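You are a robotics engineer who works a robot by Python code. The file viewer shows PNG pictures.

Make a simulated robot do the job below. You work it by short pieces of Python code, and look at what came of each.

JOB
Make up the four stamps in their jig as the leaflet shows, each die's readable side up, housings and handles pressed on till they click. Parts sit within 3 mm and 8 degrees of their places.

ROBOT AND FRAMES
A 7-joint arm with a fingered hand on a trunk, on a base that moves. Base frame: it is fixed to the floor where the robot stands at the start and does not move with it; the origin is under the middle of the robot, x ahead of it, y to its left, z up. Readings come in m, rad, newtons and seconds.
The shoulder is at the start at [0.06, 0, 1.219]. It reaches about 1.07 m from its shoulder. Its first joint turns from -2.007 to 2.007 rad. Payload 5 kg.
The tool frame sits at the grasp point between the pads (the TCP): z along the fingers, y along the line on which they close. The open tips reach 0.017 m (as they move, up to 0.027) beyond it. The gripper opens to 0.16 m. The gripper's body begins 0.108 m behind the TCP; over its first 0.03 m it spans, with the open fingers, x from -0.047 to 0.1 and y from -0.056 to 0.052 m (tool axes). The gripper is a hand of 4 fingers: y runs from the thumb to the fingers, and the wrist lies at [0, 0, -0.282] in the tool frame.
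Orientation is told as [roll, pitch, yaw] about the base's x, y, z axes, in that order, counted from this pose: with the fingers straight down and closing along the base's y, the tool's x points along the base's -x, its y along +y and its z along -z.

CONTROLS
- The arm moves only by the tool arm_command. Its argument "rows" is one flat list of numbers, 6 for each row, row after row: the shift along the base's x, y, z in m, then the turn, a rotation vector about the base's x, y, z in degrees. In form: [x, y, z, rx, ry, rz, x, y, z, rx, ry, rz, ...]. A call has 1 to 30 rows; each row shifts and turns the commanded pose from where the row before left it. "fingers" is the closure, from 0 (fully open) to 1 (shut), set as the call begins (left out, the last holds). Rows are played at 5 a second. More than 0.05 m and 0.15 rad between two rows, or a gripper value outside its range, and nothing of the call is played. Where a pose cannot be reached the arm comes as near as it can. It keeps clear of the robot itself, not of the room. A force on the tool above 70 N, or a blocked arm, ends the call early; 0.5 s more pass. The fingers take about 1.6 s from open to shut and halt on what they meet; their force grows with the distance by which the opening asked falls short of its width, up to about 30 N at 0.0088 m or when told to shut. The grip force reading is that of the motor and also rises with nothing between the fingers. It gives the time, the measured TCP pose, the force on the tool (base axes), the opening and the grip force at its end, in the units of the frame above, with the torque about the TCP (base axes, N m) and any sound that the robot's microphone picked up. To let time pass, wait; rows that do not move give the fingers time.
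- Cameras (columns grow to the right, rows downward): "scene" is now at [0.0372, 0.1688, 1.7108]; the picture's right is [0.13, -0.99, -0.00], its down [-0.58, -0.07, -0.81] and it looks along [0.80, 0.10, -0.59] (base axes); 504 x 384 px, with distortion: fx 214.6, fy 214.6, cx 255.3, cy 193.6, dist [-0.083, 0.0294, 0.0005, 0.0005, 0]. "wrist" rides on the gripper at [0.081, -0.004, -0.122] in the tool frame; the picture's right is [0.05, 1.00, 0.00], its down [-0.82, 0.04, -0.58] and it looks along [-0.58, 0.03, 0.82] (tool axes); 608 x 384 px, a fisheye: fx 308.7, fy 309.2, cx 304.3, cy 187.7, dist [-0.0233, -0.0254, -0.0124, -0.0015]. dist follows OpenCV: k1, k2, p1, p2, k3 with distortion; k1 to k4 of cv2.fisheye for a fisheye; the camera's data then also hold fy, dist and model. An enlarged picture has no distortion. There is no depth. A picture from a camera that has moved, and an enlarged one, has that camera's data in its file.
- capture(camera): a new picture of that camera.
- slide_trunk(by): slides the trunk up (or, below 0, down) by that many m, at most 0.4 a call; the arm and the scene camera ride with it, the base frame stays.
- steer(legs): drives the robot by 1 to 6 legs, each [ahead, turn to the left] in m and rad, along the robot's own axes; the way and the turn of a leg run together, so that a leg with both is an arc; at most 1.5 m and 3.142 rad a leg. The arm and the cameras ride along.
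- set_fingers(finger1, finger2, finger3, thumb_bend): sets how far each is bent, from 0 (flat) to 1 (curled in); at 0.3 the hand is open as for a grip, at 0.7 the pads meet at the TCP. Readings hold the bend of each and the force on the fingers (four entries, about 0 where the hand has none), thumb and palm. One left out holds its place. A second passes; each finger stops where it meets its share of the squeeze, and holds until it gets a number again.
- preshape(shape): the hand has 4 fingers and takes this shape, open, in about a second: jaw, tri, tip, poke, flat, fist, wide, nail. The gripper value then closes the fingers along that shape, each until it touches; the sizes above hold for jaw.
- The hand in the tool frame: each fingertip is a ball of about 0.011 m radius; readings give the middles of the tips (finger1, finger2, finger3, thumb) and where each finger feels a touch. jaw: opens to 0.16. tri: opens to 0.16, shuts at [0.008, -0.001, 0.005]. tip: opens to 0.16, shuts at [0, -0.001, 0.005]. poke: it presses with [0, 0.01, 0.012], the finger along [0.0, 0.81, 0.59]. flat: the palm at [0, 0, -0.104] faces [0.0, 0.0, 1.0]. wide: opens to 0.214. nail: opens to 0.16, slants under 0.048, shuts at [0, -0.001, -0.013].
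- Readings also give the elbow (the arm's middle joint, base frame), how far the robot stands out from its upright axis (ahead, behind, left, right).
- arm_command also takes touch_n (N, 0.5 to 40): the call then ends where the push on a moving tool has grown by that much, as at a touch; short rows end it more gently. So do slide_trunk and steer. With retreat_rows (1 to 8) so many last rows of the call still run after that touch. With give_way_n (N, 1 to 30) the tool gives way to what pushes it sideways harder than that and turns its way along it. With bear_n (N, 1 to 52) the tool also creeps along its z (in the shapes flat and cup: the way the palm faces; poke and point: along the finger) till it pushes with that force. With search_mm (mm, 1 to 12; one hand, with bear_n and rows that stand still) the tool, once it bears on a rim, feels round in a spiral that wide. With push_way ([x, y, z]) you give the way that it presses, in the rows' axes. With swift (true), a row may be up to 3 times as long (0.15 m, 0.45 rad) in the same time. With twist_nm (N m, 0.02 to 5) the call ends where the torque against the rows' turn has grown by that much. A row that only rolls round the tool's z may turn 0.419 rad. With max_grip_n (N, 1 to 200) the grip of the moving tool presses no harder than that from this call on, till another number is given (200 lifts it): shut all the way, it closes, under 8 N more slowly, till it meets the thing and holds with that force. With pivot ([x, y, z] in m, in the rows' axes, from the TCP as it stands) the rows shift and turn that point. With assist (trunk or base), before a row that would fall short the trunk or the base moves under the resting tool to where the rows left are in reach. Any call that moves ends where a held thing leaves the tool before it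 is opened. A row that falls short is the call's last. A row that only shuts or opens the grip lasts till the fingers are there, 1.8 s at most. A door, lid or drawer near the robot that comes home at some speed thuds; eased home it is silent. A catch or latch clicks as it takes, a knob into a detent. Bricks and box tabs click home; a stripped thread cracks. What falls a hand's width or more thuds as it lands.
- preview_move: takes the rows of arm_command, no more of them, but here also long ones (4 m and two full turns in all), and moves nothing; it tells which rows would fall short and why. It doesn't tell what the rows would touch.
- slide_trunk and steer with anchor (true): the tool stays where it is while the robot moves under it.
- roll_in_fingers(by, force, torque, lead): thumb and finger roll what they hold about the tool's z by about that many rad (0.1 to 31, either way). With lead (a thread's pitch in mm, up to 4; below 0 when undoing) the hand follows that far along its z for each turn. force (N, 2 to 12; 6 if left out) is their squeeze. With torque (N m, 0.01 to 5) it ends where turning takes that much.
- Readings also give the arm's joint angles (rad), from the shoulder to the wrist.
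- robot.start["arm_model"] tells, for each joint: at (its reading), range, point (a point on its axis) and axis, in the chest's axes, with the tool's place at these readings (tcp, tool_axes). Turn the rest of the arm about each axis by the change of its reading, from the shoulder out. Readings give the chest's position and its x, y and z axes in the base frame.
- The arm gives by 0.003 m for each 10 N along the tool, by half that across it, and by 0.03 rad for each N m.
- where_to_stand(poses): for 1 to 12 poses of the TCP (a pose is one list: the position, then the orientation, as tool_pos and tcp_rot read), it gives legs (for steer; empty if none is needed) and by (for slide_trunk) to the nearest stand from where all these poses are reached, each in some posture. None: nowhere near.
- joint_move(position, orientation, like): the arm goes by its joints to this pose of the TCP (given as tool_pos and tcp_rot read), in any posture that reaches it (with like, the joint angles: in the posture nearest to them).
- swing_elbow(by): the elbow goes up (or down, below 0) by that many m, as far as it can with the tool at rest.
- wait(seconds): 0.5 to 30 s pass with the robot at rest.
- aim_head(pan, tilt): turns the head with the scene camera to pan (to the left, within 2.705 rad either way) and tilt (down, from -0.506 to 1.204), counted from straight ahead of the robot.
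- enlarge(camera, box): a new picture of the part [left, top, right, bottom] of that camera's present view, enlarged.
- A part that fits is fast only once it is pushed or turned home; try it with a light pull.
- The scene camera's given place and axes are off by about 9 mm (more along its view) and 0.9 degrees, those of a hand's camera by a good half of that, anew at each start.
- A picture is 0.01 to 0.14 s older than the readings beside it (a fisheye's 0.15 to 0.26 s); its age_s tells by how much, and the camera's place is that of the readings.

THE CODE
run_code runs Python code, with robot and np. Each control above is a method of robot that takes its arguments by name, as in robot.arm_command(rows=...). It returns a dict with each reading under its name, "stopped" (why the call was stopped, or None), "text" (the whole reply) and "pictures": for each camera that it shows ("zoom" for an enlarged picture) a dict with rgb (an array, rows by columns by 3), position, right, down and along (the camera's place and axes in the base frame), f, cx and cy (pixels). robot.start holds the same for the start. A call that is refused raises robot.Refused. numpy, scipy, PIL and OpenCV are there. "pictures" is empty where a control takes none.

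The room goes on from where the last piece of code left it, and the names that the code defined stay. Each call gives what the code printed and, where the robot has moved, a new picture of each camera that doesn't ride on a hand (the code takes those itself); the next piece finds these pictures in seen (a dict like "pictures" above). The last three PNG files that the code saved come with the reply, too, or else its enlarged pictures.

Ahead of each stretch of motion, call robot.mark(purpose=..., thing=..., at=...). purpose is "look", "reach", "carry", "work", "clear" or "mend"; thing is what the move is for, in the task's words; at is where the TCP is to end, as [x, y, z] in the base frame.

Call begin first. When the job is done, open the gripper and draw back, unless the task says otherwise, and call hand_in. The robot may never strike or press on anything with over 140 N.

Request:
begin()

```text
The code runs in /workdir/runs/start0.
time_s: 0.0
tool_pos: [0.3891, -0.3381, 1.1645]
tcp_rot: [0.001, 0.0, 0.0]
ft_force: [0.0, -0.5, -1.1]
ft_torque: [0.04, -0.02, -0.03]
width: 0.1599
finger_force: 0.0
shape: jaw
bend: [0.3, 0.3, 0.3, 0.3]
finger forces: [0.0, 0.0, 0.0, 0.1, 0.0, 0.0]
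fingertips: [[0.0299, 0.0904, 0.0073], [-0.0001, 0.0898, 0.0065], [-0.0304, 0.0904, 0.0068], [0.0, -0.0915, 0.0047]]
joint angles: [1.497, 0.229, 0.791, 1.881, -0.546, 1.302, -2.573]
elbow: [0.0977, -0.1122, 1.5871]
trunk travel left (down, up): [-0.828, 0.162]
robot x, y, heading: [-0.0012, -0.0005, -0.002]
stands out: [0.455, 0.302, 0.345, 0.446]
chest position: [0.0003, -0.0002, 1.2189]
chest axes: [[1.0, 0.0, 0.0], [0.0, 1.0, 0.0], [0.0, 0.0, 1.0]]
head pan, tilt: [0.126, 0.625]
at 0 s; pictures: scene
```

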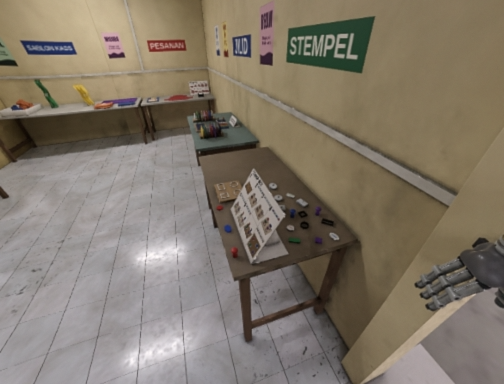

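```python
print(robot.start.keys())
for k,v in robot.start.items():
    if k not in('pictures','text'): print(k,v)
r=robot.enlarge(camera='scene',box=[190,140,370,290])
z=r['pictures']['zoom']; print({k:(v.shape if k=='rgb' else v) for k,v in z.items()})
r=robot.capture(camera='wrist')
print({k:(v.shape if k=='rgb' else v) for k,v in r['pictures']['wrist'].items()})
from PIL import Image
Image.fromarray(z['rgb']).save('a.png')
Image.fromarray(r['pictures']['wrist']['rgb']).save('b.png')
print({k:(v.shape if k=='rgb' else v) for k,v in robot.start['pictures']['scene'].items()})
```

```text
dict_keys(['stopped', 'text', 'time_s', 'tool_pos', 'tcp_rot', 'ft_force', 'ft_torque', 'width', 'finger_force', 'shape', 'bend', 'finger forces', 'fingertips', 'joint angles', 'elbow', 'trunk travel left (down, up)', 'robot x, y, heading', 'stands out', 'chest position', 'chest axes', 'head pan, tilt', 'pictures', 'arm_model'])
stopped None
time_s 0.0
tool_pos [0.3891, -0.3381, 1.1645]
tcp_rot [0.001, 0.0, 0.0]
ft_force [0.0, -0.5, -1.1]
ft_torque [0.04, -0.02, -0.03]
width 0.1599
finger_force 0.0
shape jaw
bend [0.3, 0.3, 0.3, 0.3]
finger forces [0.0, 0.0, 0.0, 0.1, 0.0, 0.0]
fingertips [[0.0299, 0.0904, 0.0073], [-0.0001, 0.0898, 0.0065], [-0.0304, 0.0904, 0.0068], [0.0, -0.0915, 0.0047]]
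joint angles [1.497, 0.229, 0.791, 1.881, -0.546, 1.302, -2.573]
elbow [0.0977, -0.1122, 1.5871]
trunk travel left (down, up) [-0.828, 0.162]
robot x, y, heading [-0.0012, -0.0005, -0.002]
stands out [0.455, 0.302, 0.345, 0.446]
chest position [0.0003, -0.0002, 1.2189]
chest axes [[1.0, 0.0, 0.0], [0.0, 1.0, 0.0], [0.0, 0.0, 1.0]]
head pan, tilt [0.126, 0.625]
arm_model {'at': [1.49784, 0.22899, 0.79081, 1.88059, -0.54629, 1.30219, -2.57209], 'range': [[-1.95477, 1.95477], [-0.31416, 2.70526], [-2.56563, 2.56563], [0.03491, 2.56563], [-2.86234, 2.86234], [-2.86234, 2.86234], [-3.00197, 3.00197]], 'point': [[0.06, 0.0001, -0.0999], [0.06, 0.0001, 0.0001], [0.0619, -0.0262, 0.1131], [0.0964, -0.1125, 0.3705], [0.1964, -0.1956, 0.3488], [0.3883, -0.3378, 0.2288], [0.3883, -0.3379, 0.1588]], 'axis': [[0.0, 0.0, -1.0], [0.9973, 0.0728, 0.0], [0.0165, -0.2264, 0.9739], [0.651, 0.7418, 0.1614], [0.7178, -0.5322, -0.449], [0.7295, 0.4662, -0.5005], [-0.0002, -0.0005, -1.0]], 'slides': [False, False, False, False, False, False, False], 'tcp': [0.3883, -0.338, -0.0529], 'tool_axes': [[-1.0, 0.0006, 0.0002], [0.0006, 1.0, -0.0005], [-0.0002, -0.0005, -1.0]]}
{'position': array([0.0372, 0.1688, 1.7108]), 'right': array([ 1.257e-01, -9.921e-01, -1.000e-04]), 'down': array([-0.5809, -0.0736, -0.8107]), 'along': array([ 0.8042,  0.1019, -0.5855]), 'f': 530.5, 'cx': 187.9, 'cy': 136.1, 'age_s': 0.032, 'rgb': (383, 504, 3)}
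{'position': array([ 0.3077, -0.3417,  1.2871]), 'right': array([-5.220e-02,  9.986e-01, -9.000e-04]), 'down': array([0.815 , 0.0431, 0.5778]), 'along': array([ 0.577 ,  0.0294, -0.8162]), 'f': 308.7, 'cx': 304.3, 'cy': 187.7, 'fy': 309.2, 'dist': array([-0.0233, -0.0254, -0.0124, -0.0015]), 'model': 'fisheye', 'age_s': 0.222, 'rgb': (384, 608, 3)}
{'position': array([0.0372, 0.1688, 1.7108]), 'right': array([ 1.257e-01, -9.921e-01, -1.000e-04]), 'down': array([-0.5809, -0.0736, -0.8107]), 'along': array([ 0.8042,  0.1019, -0.5855]), 'f': 214.6, 'cx': 255.3, 'cy': 193.6, 'fy': 214.6, 'dist': array([-0.083 ,  0.0294,  0.0005,  0.0005,  0.    ]), 'model': 'radial', 'age_s': 0.032, 'rgb': (384, 504, 3)}
at 0 s; pictures: a.png, b.png
```

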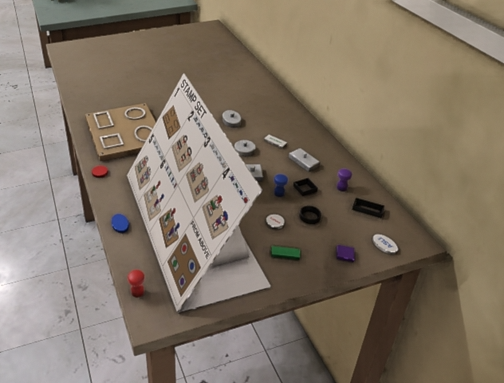

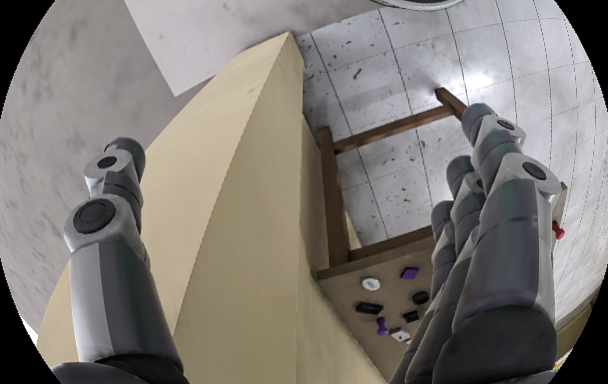

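```python
import cv2
from PIL import Image, ImageDraw
def ray(p,u,v):
    fx=p['f']; fy=p.get('fy',fx)
    K=np.array([[fx,0,p['cx']],[0,fy,p['cy']],[0,0,1.]])
    pt=np.array([[[u,v]]],float)
    m=p.get('model')
    if m=='fisheye': q=cv2.fisheye.undistortPoints(pt,K,np.array(p['dist'],float))[0,0]
    elif m=='radial': q=cv2.undistortPointsIter(pt,K,np.array(p['dist'],float),None,None,(3,100,1e-9))[0,0]
    else: q=np.array([(u-p['cx'])/fx,(v-p['cy'])/fy])
    d=q[0]*np.array(p['right'])+q[1]*np.array(p['down'])+np.array(p['along'])
    return np.array(p['position']),d/np.linalg.norm(d)
def hit(p,u,v,z):
    o,d=ray(p,u,v); return o+d*(z-o[2])/d[2]
def proj(p,X):
    X=np.atleast_2d(np.array(X,float))-np.array(p['position'])
    C=np.stack([X@np.array(p['right']),X@np.array(p['down']),X@np.array(p['along'])],1)
    fx=p['f']; fy=p.get('fy',fx)
    K=np.array([[fx,0,p['cx']],[0,fy,p['cy']],[0,0,1.]])
    m=p.get('model')
    if m=='fisheye': return cv2.fisheye.projectPoints(C[None],np.zeros(3),np.zeros(3),K,np.array(p['dist'],float))[0].reshape(-1,2)
    return cv2.projectPoints(C,np.zeros(3),np.zeros(3),K,np.array(p['dist'],float) if m=='radial' else None)[0].reshape(-1,2)
np.set_printoptions(precision=4,suppress=True,linewidth=160)
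s=robot.start['pictures']['scene']
print('leg',hit(s,248,341,0),hit(s,318,313,0))
for zz in (0.7,0.75,0.8,0.85):
    print(zz,[hit(z,u,v,zz) for u,v in [(134,345),(447,254),(218,20),(47,44)]])
r=robot.enlarge(camera='scene',box=[170,60,300,190]); Image.fromarray(r['pictures']['zoom']['rgb']).save('a.png')
r=robot.enlarge(camera='scene',box=[210,160,300,270]); Image.fromarray(r['pictures']['zoom']['rgb']).save('b.png')
r=robot.enlarge(camera='scene',box=[200,200,440,384]); Image.fromarray(r['pictures']['zoom']['rgb']).save('c.png')
```

```text
leg [0.6071 0.2937 0.    ] [ 0.8673 -0.2198 -0.    ]
0.7 [array([0.6659, 0.3629, 0.7   ]), array([ 1.0094, -0.3579,  0.7   ]), array([2.3617, 0.3217, 0.7   ]), array([2.0184, 1.0283, 0.7   ])]
0.75 [array([0.6348, 0.3533, 0.75  ]), array([ 0.9613, -0.3319,  0.75  ]), array([2.2467, 0.3141, 0.75  ]), array([1.9204, 0.9858, 0.75  ])]
0.8 [array([0.6037, 0.3437, 0.8   ]), array([ 0.9132, -0.3058,  0.8   ]), array([2.1317, 0.3065, 0.8   ]), array([1.8224, 0.9433, 0.8   ])]
0.85 [array([0.5726, 0.3341, 0.85  ]), array([ 0.8651, -0.2797,  0.85  ]), array([2.0168, 0.299 , 0.85  ]), array([1.7244, 0.9008, 0.85  ])]
at 0 s; pictures: a.png, b.png, c.png
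```

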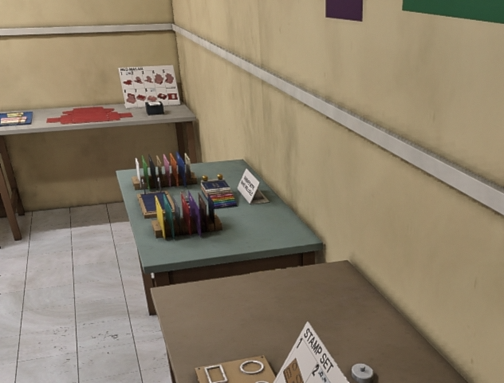

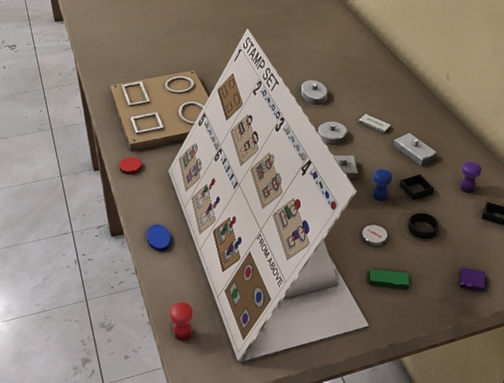

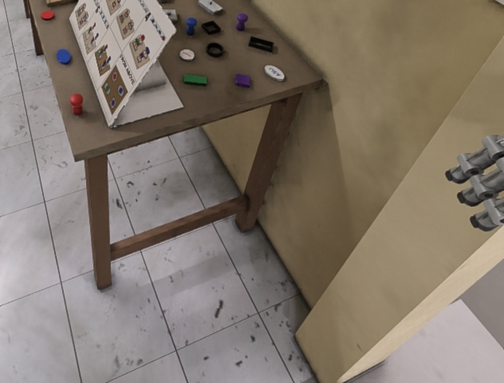

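```python
H=0.8
c0=hit(z,134,345,H); c1=hit(z,47,44,H)
eu=(c1-c0)/np.linalg.norm(c1-c0); ev=np.array([eu[1],-eu[0],0]); print(np.degrees(np.arctan2(eu[1],eu[0])))
for n,(u,v) in dict(jig=(120,133),red=(100,173),blue=(120,224),redh=(137,293),l1=(181,310),l2=(270,287),l3=(132,200),m1=(232,121),m2=(245,151),die=(275,142),m3=(304,162),ph=(343,189),bh=(280,193),h1=(306,189),h2=(310,217),h3=(368,209),d2=(275,223),g=(286,255),p=(345,256),d3=(385,245)).items():
    P=hit(z,u,v,H); print(n,P,(P-c0)@eu,(P-c0)@ev)
```

```text
26.19795645648992
jig [1.2785 0.5284 0.8   ] 0.6871082156710879 0.13216788725011147
red [1.0914 0.5394 0.8   ] 0.5240778866404289 0.03974861225796936
blue [0.9126 0.443  0.8   ] 0.321067096845716 0.04730700578733901
redh [0.7218 0.3623 0.8   ] 0.11424771003851715 0.03547138293505662
l1 [0.6922 0.2658 0.8   ] 0.0450417430553622 0.10893808735164368
l2 [0.772  0.0878 0.8   ] 0.038088520514965994 0.3039100456641948
l3 [0.9985 0.4322 0.8   ] 0.3933255679828357 0.09485315133312153
m1 [1.3832 0.2037 0.8   ] 0.6376545318749673 0.46979836348181453
m2 [1.2372 0.1584 0.8   ] 0.48664518213083385 0.44594278080169525
die [1.2909 0.0741 0.8   ] 0.4976550614064398 0.5452847277826373
m3 [ 1.2077 -0.0043  0.8   ] 0.38836884574615116 0.5789268357569984
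ph [ 1.1074 -0.0984  0.8   ] 0.25686318149206655 0.6190821198277591
bh [1.0716 0.0628 0.8   ] 0.29587275520625295 0.45856918761814724
h1 [ 1.0955 -0.0038  0.8   ] 0.28787312348147015 0.5289382388615754
h2 [ 0.9935 -0.008   0.8   ] 0.1944908142220616 0.4876515570079272
h3 [ 1.0396 -0.1514  0.8   ] 0.1726085450565528 0.6367019356212139
d2 [0.9624 0.0762 0.8   ] 0.20380557677350394 0.3984018272238261
g [0.8649 0.0524 0.8   ] 0.10583915145294807 0.3767121250940024
p [ 0.8785 -0.0783  0.8   ] 0.06036850236886415 0.4999533224957158
d3 [ 0.9234 -0.1725  0.8   ] 0.059006843724217405 0.6043558729061669
at 0 s; pictures: none, as the robot has not moved
```

```python
Z0={}
def zoom(cam,box,name=None,scale=2):
    r=robot.enlarge(camera=cam,box=[int(b) for b in box]); p=r['pictures']['zoom']
    if name:
        im=Image.fromarray(p['rgb']); im.resize((im.width*scale,im.height*scale),Image.BICUBIC).save(name)
    return p
Z0['a']=zoom('scene',[262,196,346,260],'a.png')
Z0['b']=zoom('scene',[256,168,340,232],'b.png')
Z0['c']=zoom('scene',[200,170,284,234],'c.png')
Z0['d']=zoom('scene',[205,205,289,269])
```

```text
at 0 s; pictures: a.png, b.png, c.png
```

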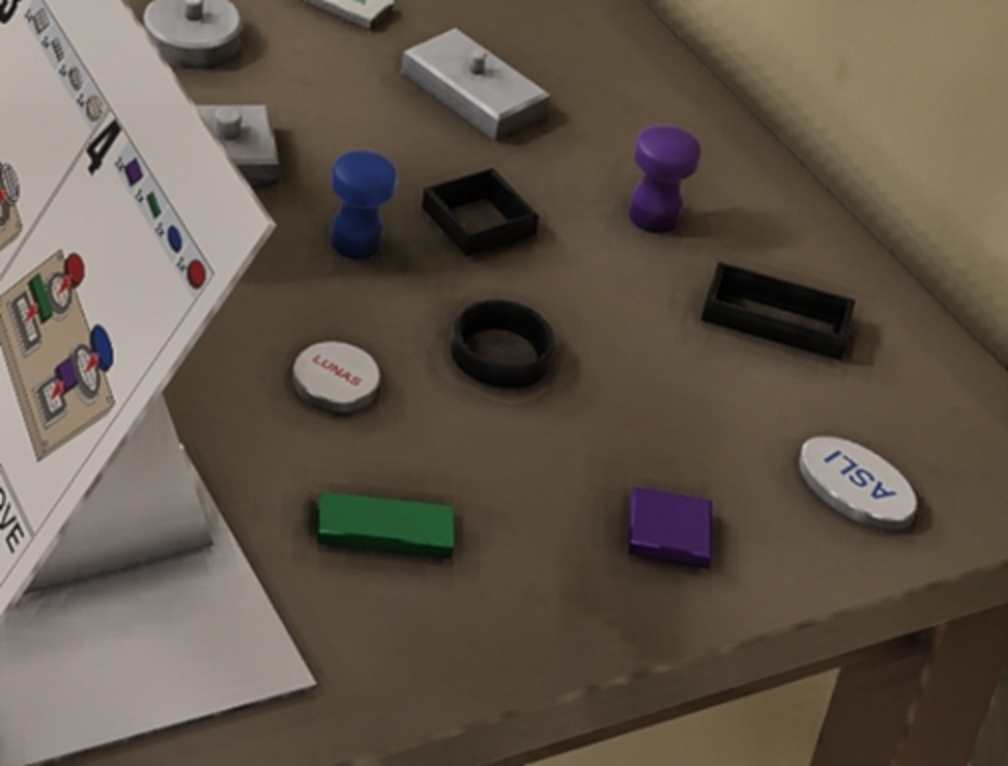

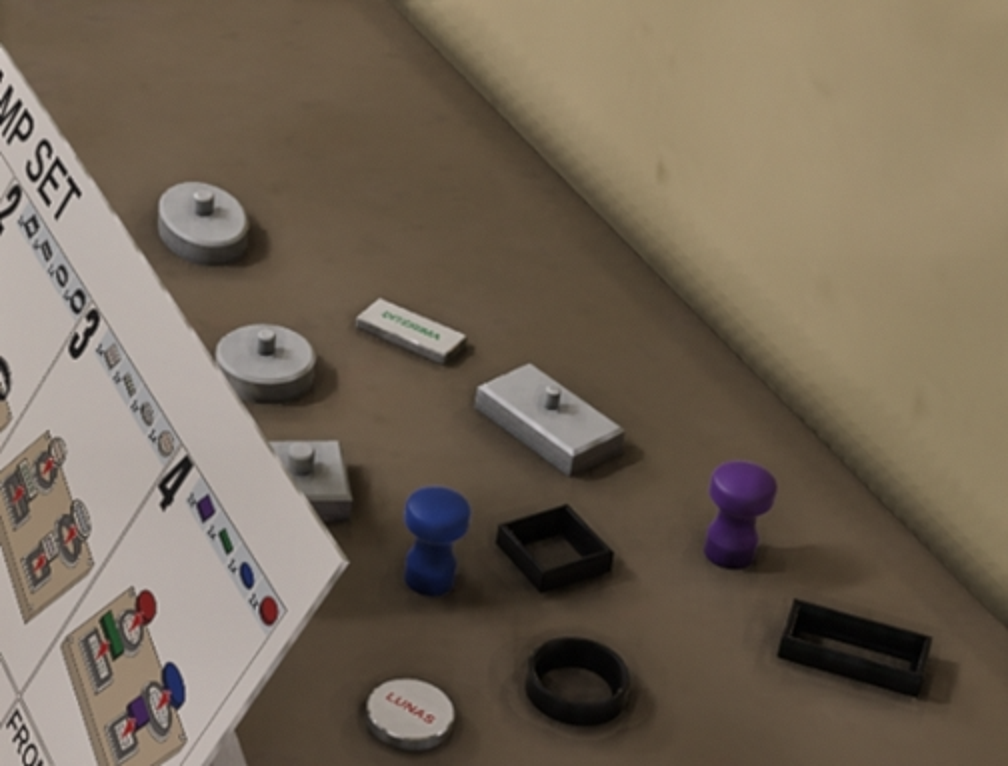

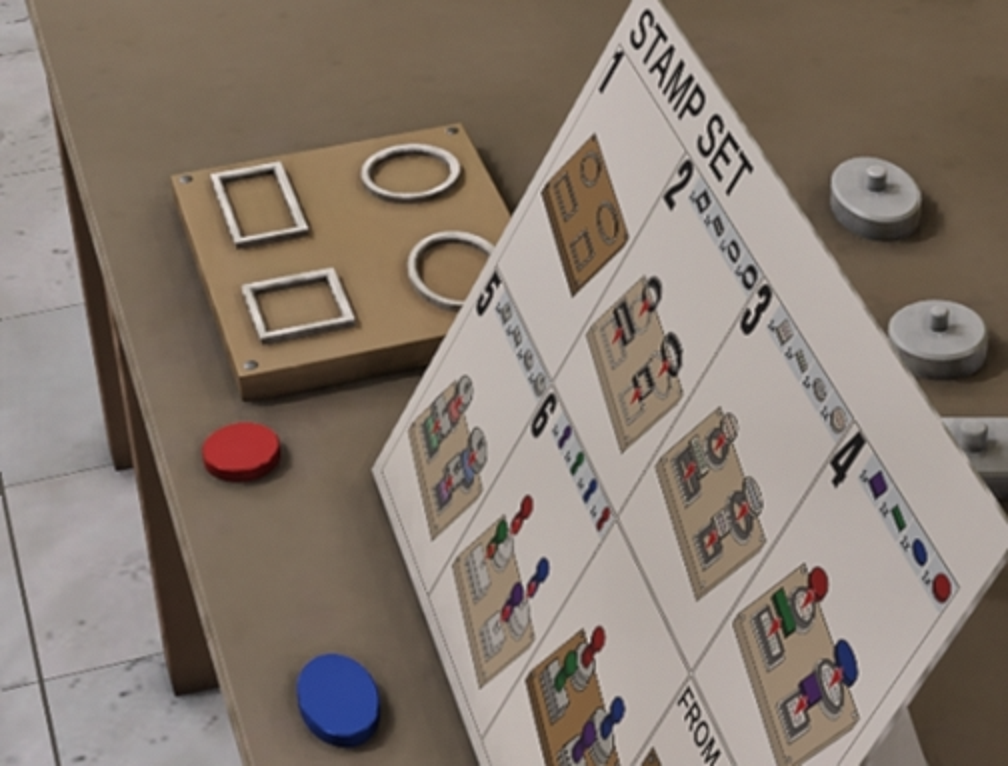

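```python
robot.mark(purpose='look',thing='the way to the table front',at=[0.389,-0.338,1.165])
r=robot.aim_head(pan=0.7,tilt=1.1)
print(r['text'])
```

```text
time_s: 1.4
tool_pos: [0.3891, -0.3381, 1.1644]
tcp_rot: [0.001, 0.0, 0.0]
ft_force: [-0.4, 0.5, 0.4]
ft_torque: [0.01, -0.01, 0.0]
width: 0.1599
finger_force: 0.1
shape: jaw
bend: [0.3, 0.3, 0.3, 0.3]
finger forces: [0.1, 0.0, 0.0, 0.0, 0.0, 0.1]
fingertips: [[0.0299, 0.0904, 0.0073], [-0.0001, 0.0898, 0.0065], [-0.0304, 0.0904, 0.0068], [0.0, -0.0915, 0.0047]]
joint angles: [1.497, 0.229, 0.791, 1.881, -0.546, 1.302, -2.573]
elbow: [0.0977, -0.1122, 1.5871]
trunk travel left (down, up): [-0.828, 0.162]
robot x, y, heading: [-0.0012, -0.0005, -0.002]
stands out: [0.455, 0.302, 0.345, 0.446]
chest position: [0.0003, -0.0002, 1.2189]
chest axes: [[1.0, 0.0, 0.0], [0.0, 1.0, 0.0001], [0.0, -0.0001, 1.0]]
head pan, tilt: [0.7, 1.1]
at 1 s; pictures: scene
```

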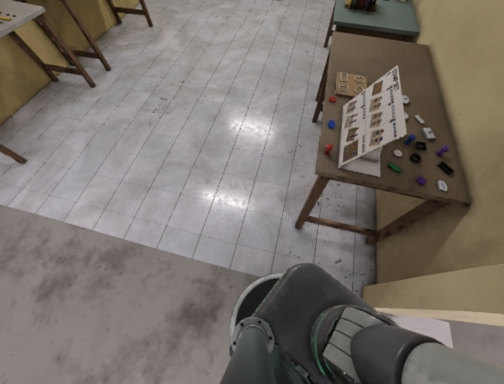

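```python
s1=seen['scene']; print(s1['position'],s1['along'])
for zz in (0.1,0.3,0.4): print(zz,[hit(s1,u,v,zz) for u,v in [(231,325),(240,296),(258,280),(280,273)]])
for zz in (1.0,1.1,1.2): print(zz,[hit(s1,u,v,zz) for u,v in [(288,270),(305,263),(320,267),(345,288)]])
def tri(obs):
    A=np.zeros((3,3)); b=np.zeros(3)
    for p,u,v in obs:
        o,d=ray(p,u,v); M=np.eye(3)-np.outer(d,d); A+=M; b+=M@o
    return np.linalg.solve(A,b)
def tf(P): return np.array([(P-c0)@eu,(P-c0)@ev,P[2]])
# leaflet top corners: assume same u as bottom corners
for (u,v),uu in [((262,191),0.04),((184,73),0.39)]:
    o,d=ray(z,u,v); t=(uu-(o-c0)@eu)/(d@eu); print(tf(o+t*d))
def W(u,v,zz): P=c0+u*eu+v*ev; P[2]=zz; return P
yaw=np.arctan2(ev[1],ev[0])
for pts in ([(0.69,0.13),(0.64,0.47)],[(0.69,0.13),(0.17,0.64)],[(0.69,0.13),(0.06,0.6),(0.17,0.64),(0.64,0.47)]):
    try:
        r=robot.where_to_stand(poses=[list(W(u,v,0.81))+[0,0,yaw] for u,v in pts]); print(r['text'])
    except Exception as e: print(e)
zoom('scene',[210,240,400,384],'a.png')
```

```text
[-0.0072  0.2009  1.6705] [ 0.3471  0.2928 -0.8909]
0.1 [array([-0.2172,  0.2277,  0.1   ]), array([-0.0505,  0.2989,  0.1   ]), array([0.1061, 0.2724, 0.1   ]), array([0.2404, 0.1844, 0.1   ])]
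0.3 [array([-0.1904,  0.2243,  0.3   ]), array([-0.045 ,  0.2864,  0.3   ]), array([0.0916, 0.2633, 0.3   ]), array([0.2088, 0.1865, 0.3   ])]
0.4 [array([-0.1771,  0.2226,  0.4   ]), array([-0.0422,  0.2802,  0.4   ]), array([0.0844, 0.2587, 0.4   ]), array([0.1931, 0.1876, 0.4   ])]
1.0 [array([0.1207, 0.1807, 1.    ]), array([0.1703, 0.153 , 1.    ]), array([0.1897, 0.1109, 1.    ]), array([0.1862, 0.0205, 1.    ])]
1.1 [array([0.1016, 0.1837, 1.1   ]), array([0.1439, 0.1601, 1.1   ]), array([0.1603, 0.1243, 1.1   ]), array([0.1573, 0.0474, 1.1   ])]
1.2 [array([0.0826, 0.1867, 1.2   ]), array([0.1174, 0.1673, 1.2   ]), array([0.1309, 0.1377, 1.2   ]), array([0.1285, 0.0743, 1.2   ])]
[0.04   0.2611 1.0801]
[0.39   0.2332 1.1393]
legs: [[0.0, 0.588], [1.0817, 0.0], [0.0, -0.588]]
by: 0.0
legs: [[0.0, 0.494], [1.1074, 0.0], [0.0, -1.541]]
by: 0.0
legs: [[0.0, 0.494], [1.1074, 0.0], [0.0, -1.541]]
by: 0.0
at 1 s; pictures: scene, a.png
```

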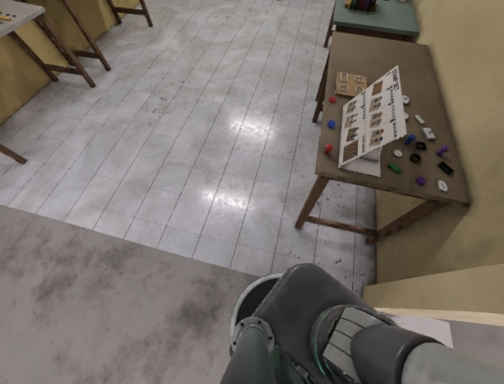

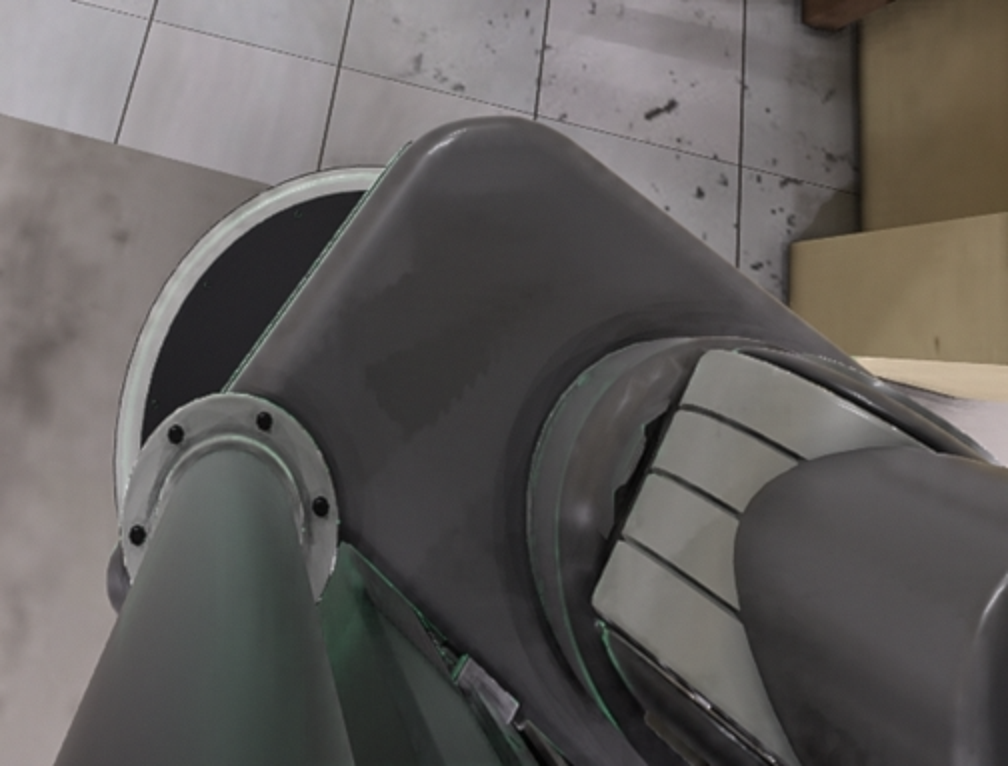

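```python
robot.mark(purpose='reach',thing='the table with the stamp jig',at=list(W(0.06,-0.09,1.165)))
r=robot.steer(legs=[[0,np.radians(71.3)],[0.45,0],[0.838,-np.radians(60)],[0.0,-np.radians(75)]])
print(r['text'])
r=robot.aim_head(pan=-0.25,tilt=0.85)
x,y,h=r['robot x, y, heading']; print(tf(np.array([x,y,0])),np.degrees(h-yaw))
```

```text
time_s: 14.6
tool_pos: [0.631, 0.4723, 1.1655]
tcp_rot: [0.0, 0.001, -1.096]
ft_force: [-0.2, -1.1, 0.1]
ft_torque: [-0.07, -0.02, -0.03]
width: 0.1599
finger_force: 0.0
shape: jaw
bend: [0.3, 0.3, 0.3, 0.3]
finger forces: [0.0, 0.1, 0.0, 0.0, 0.0, 0.1]
fingertips: [[0.03, 0.0898, 0.0061], [-0.0002, 0.0903, 0.0054], [-0.0306, 0.0898, 0.0056], [0.0001, -0.0936, 0.0043]]
joint angles: [1.497, 0.23, 0.789, 1.88, -0.546, 1.302, -2.573]
elbow: [0.698, 0.8359, 1.589]
trunk travel left (down, up): [-0.828, 0.162]
robot x, y, heading: [0.7517, 0.9745, -1.094]
stands out: [0.454, 0.302, 0.345, 0.447]
chest position: [0.7541, 0.9724, 1.2195]
chest axes: [[0.4582, -0.8888, 0.0001], [0.8888, 0.4582, 0.0], [0.0, 0.0001, 1.0]]
head pan, tilt: [0.702, 1.1]
cut short: leg 3
[ 0.4114 -0.5007  0.    ] 1.1204607561980133
at 16 s; pictures: scene
```

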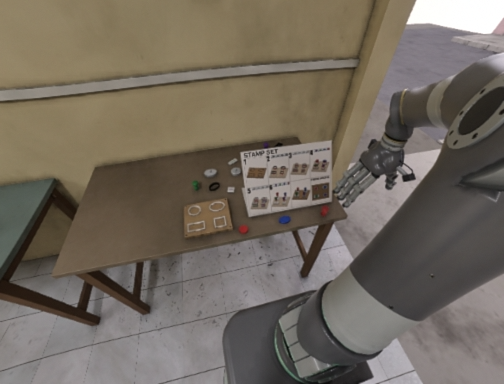

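```python
s2=seen['scene']; Z1={}
Z1['l']=zoom('scene',[232,136,342,220],'a.png',3)
Z1['j']=zoom('scene',[170,176,254,240],'b.png')
Z1['p']=zoom('scene',[180,145,264,209],'c.png')
Z1['r']=zoom('scene',[255,170,339,234])
Z1['t']=zoom('scene',[250,128,334,192])
```

```text
at 16 s; pictures: a.png, b.png, c.png
```

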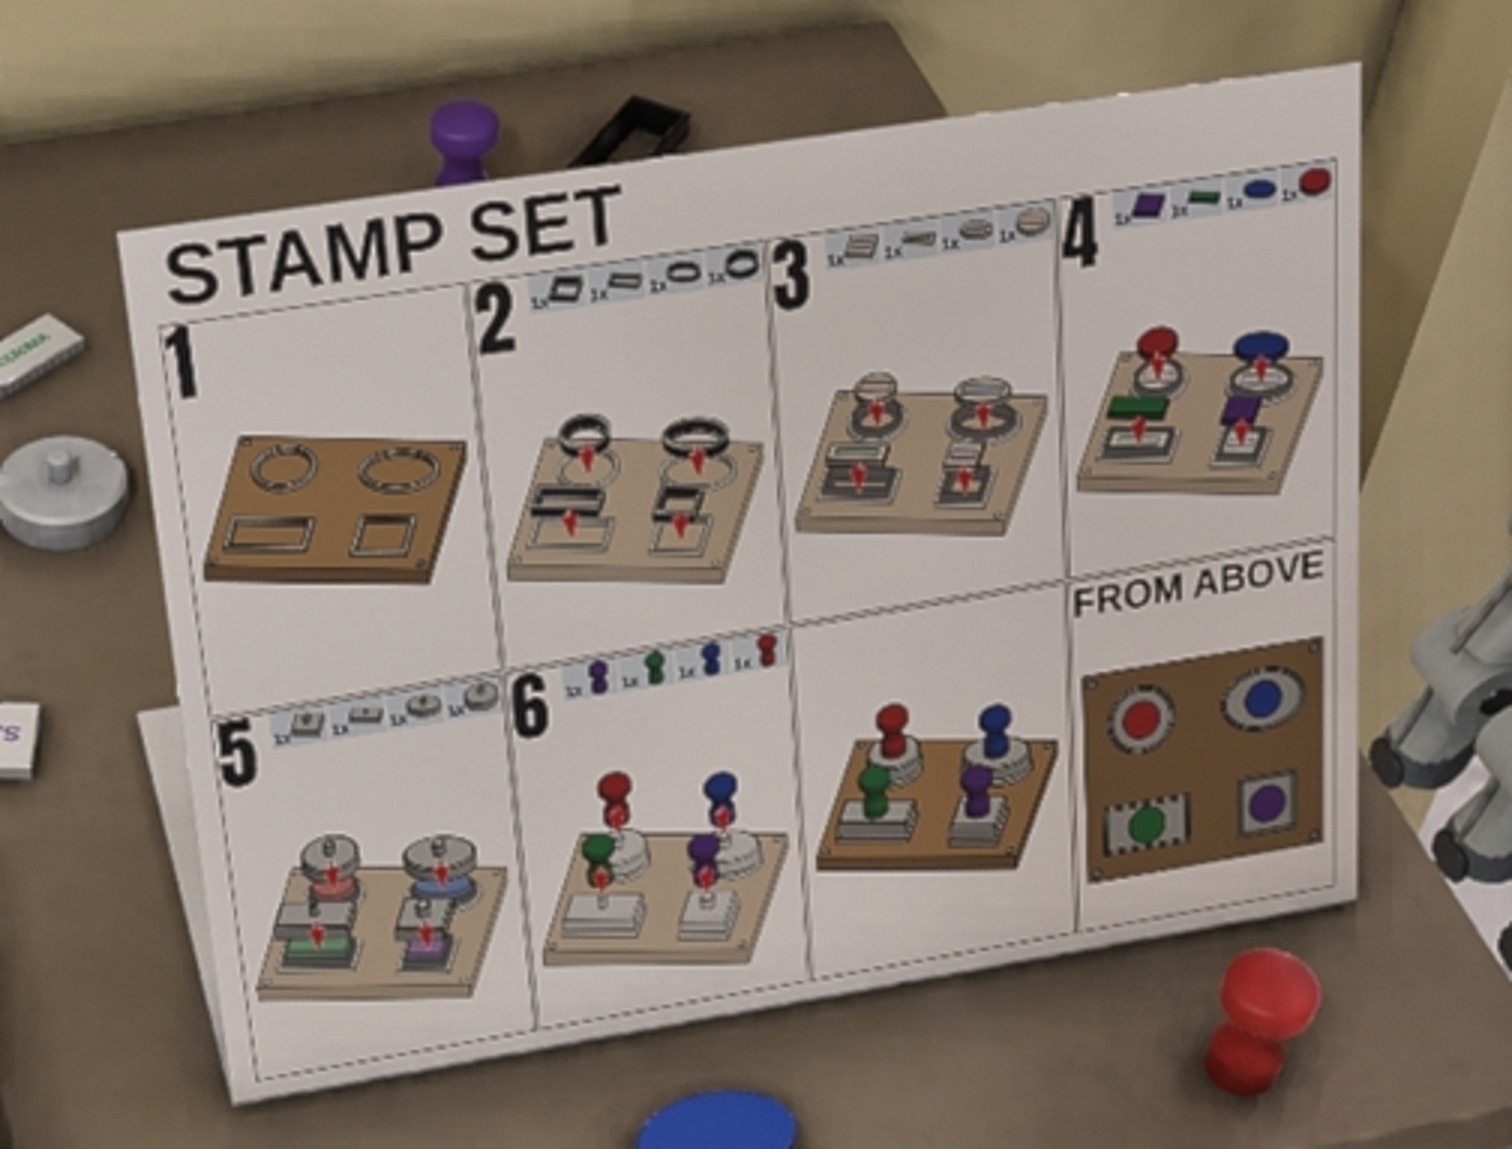

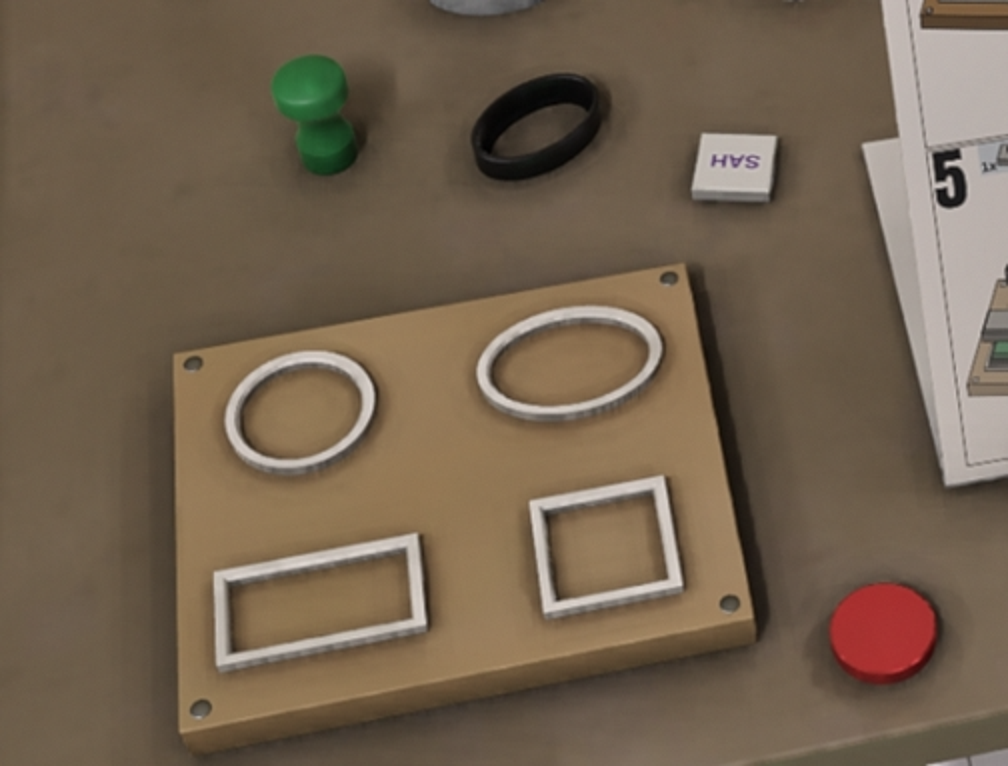

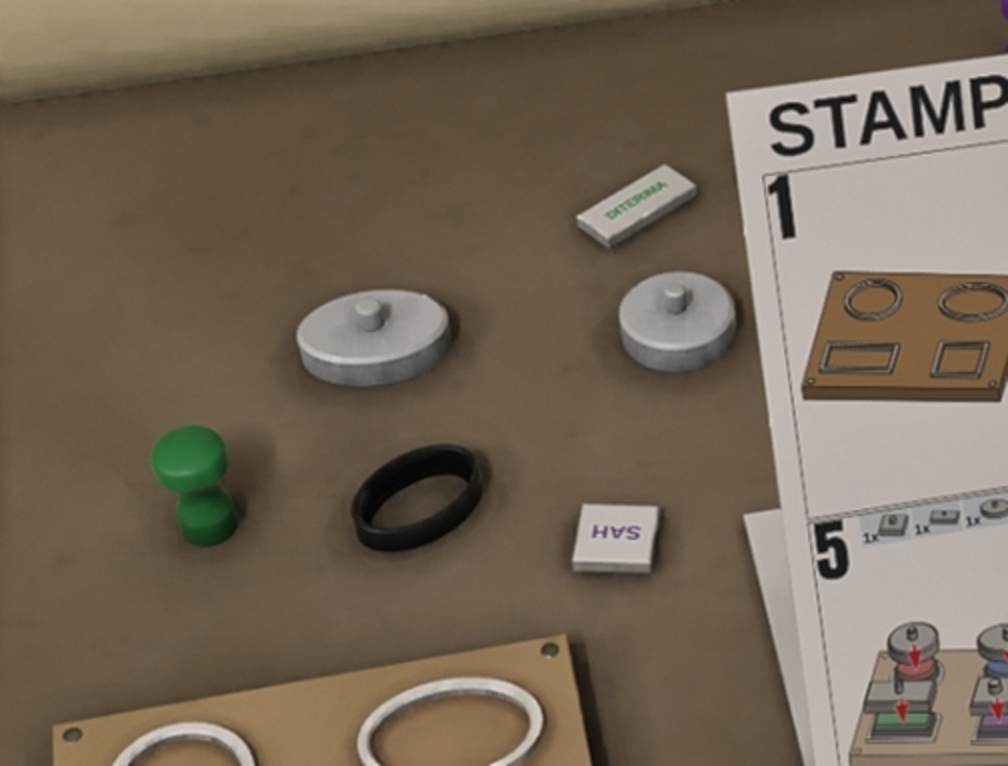

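```python
zoom('scene',[262,146,312,184],'a.png',3)
zoom('scene',[288,144,338,182],'b.png',3)
zoom('scene',[244,178,294,216],'c.png',3)
```

```text
at 16 s; pictures: a.png, b.png, c.png
```

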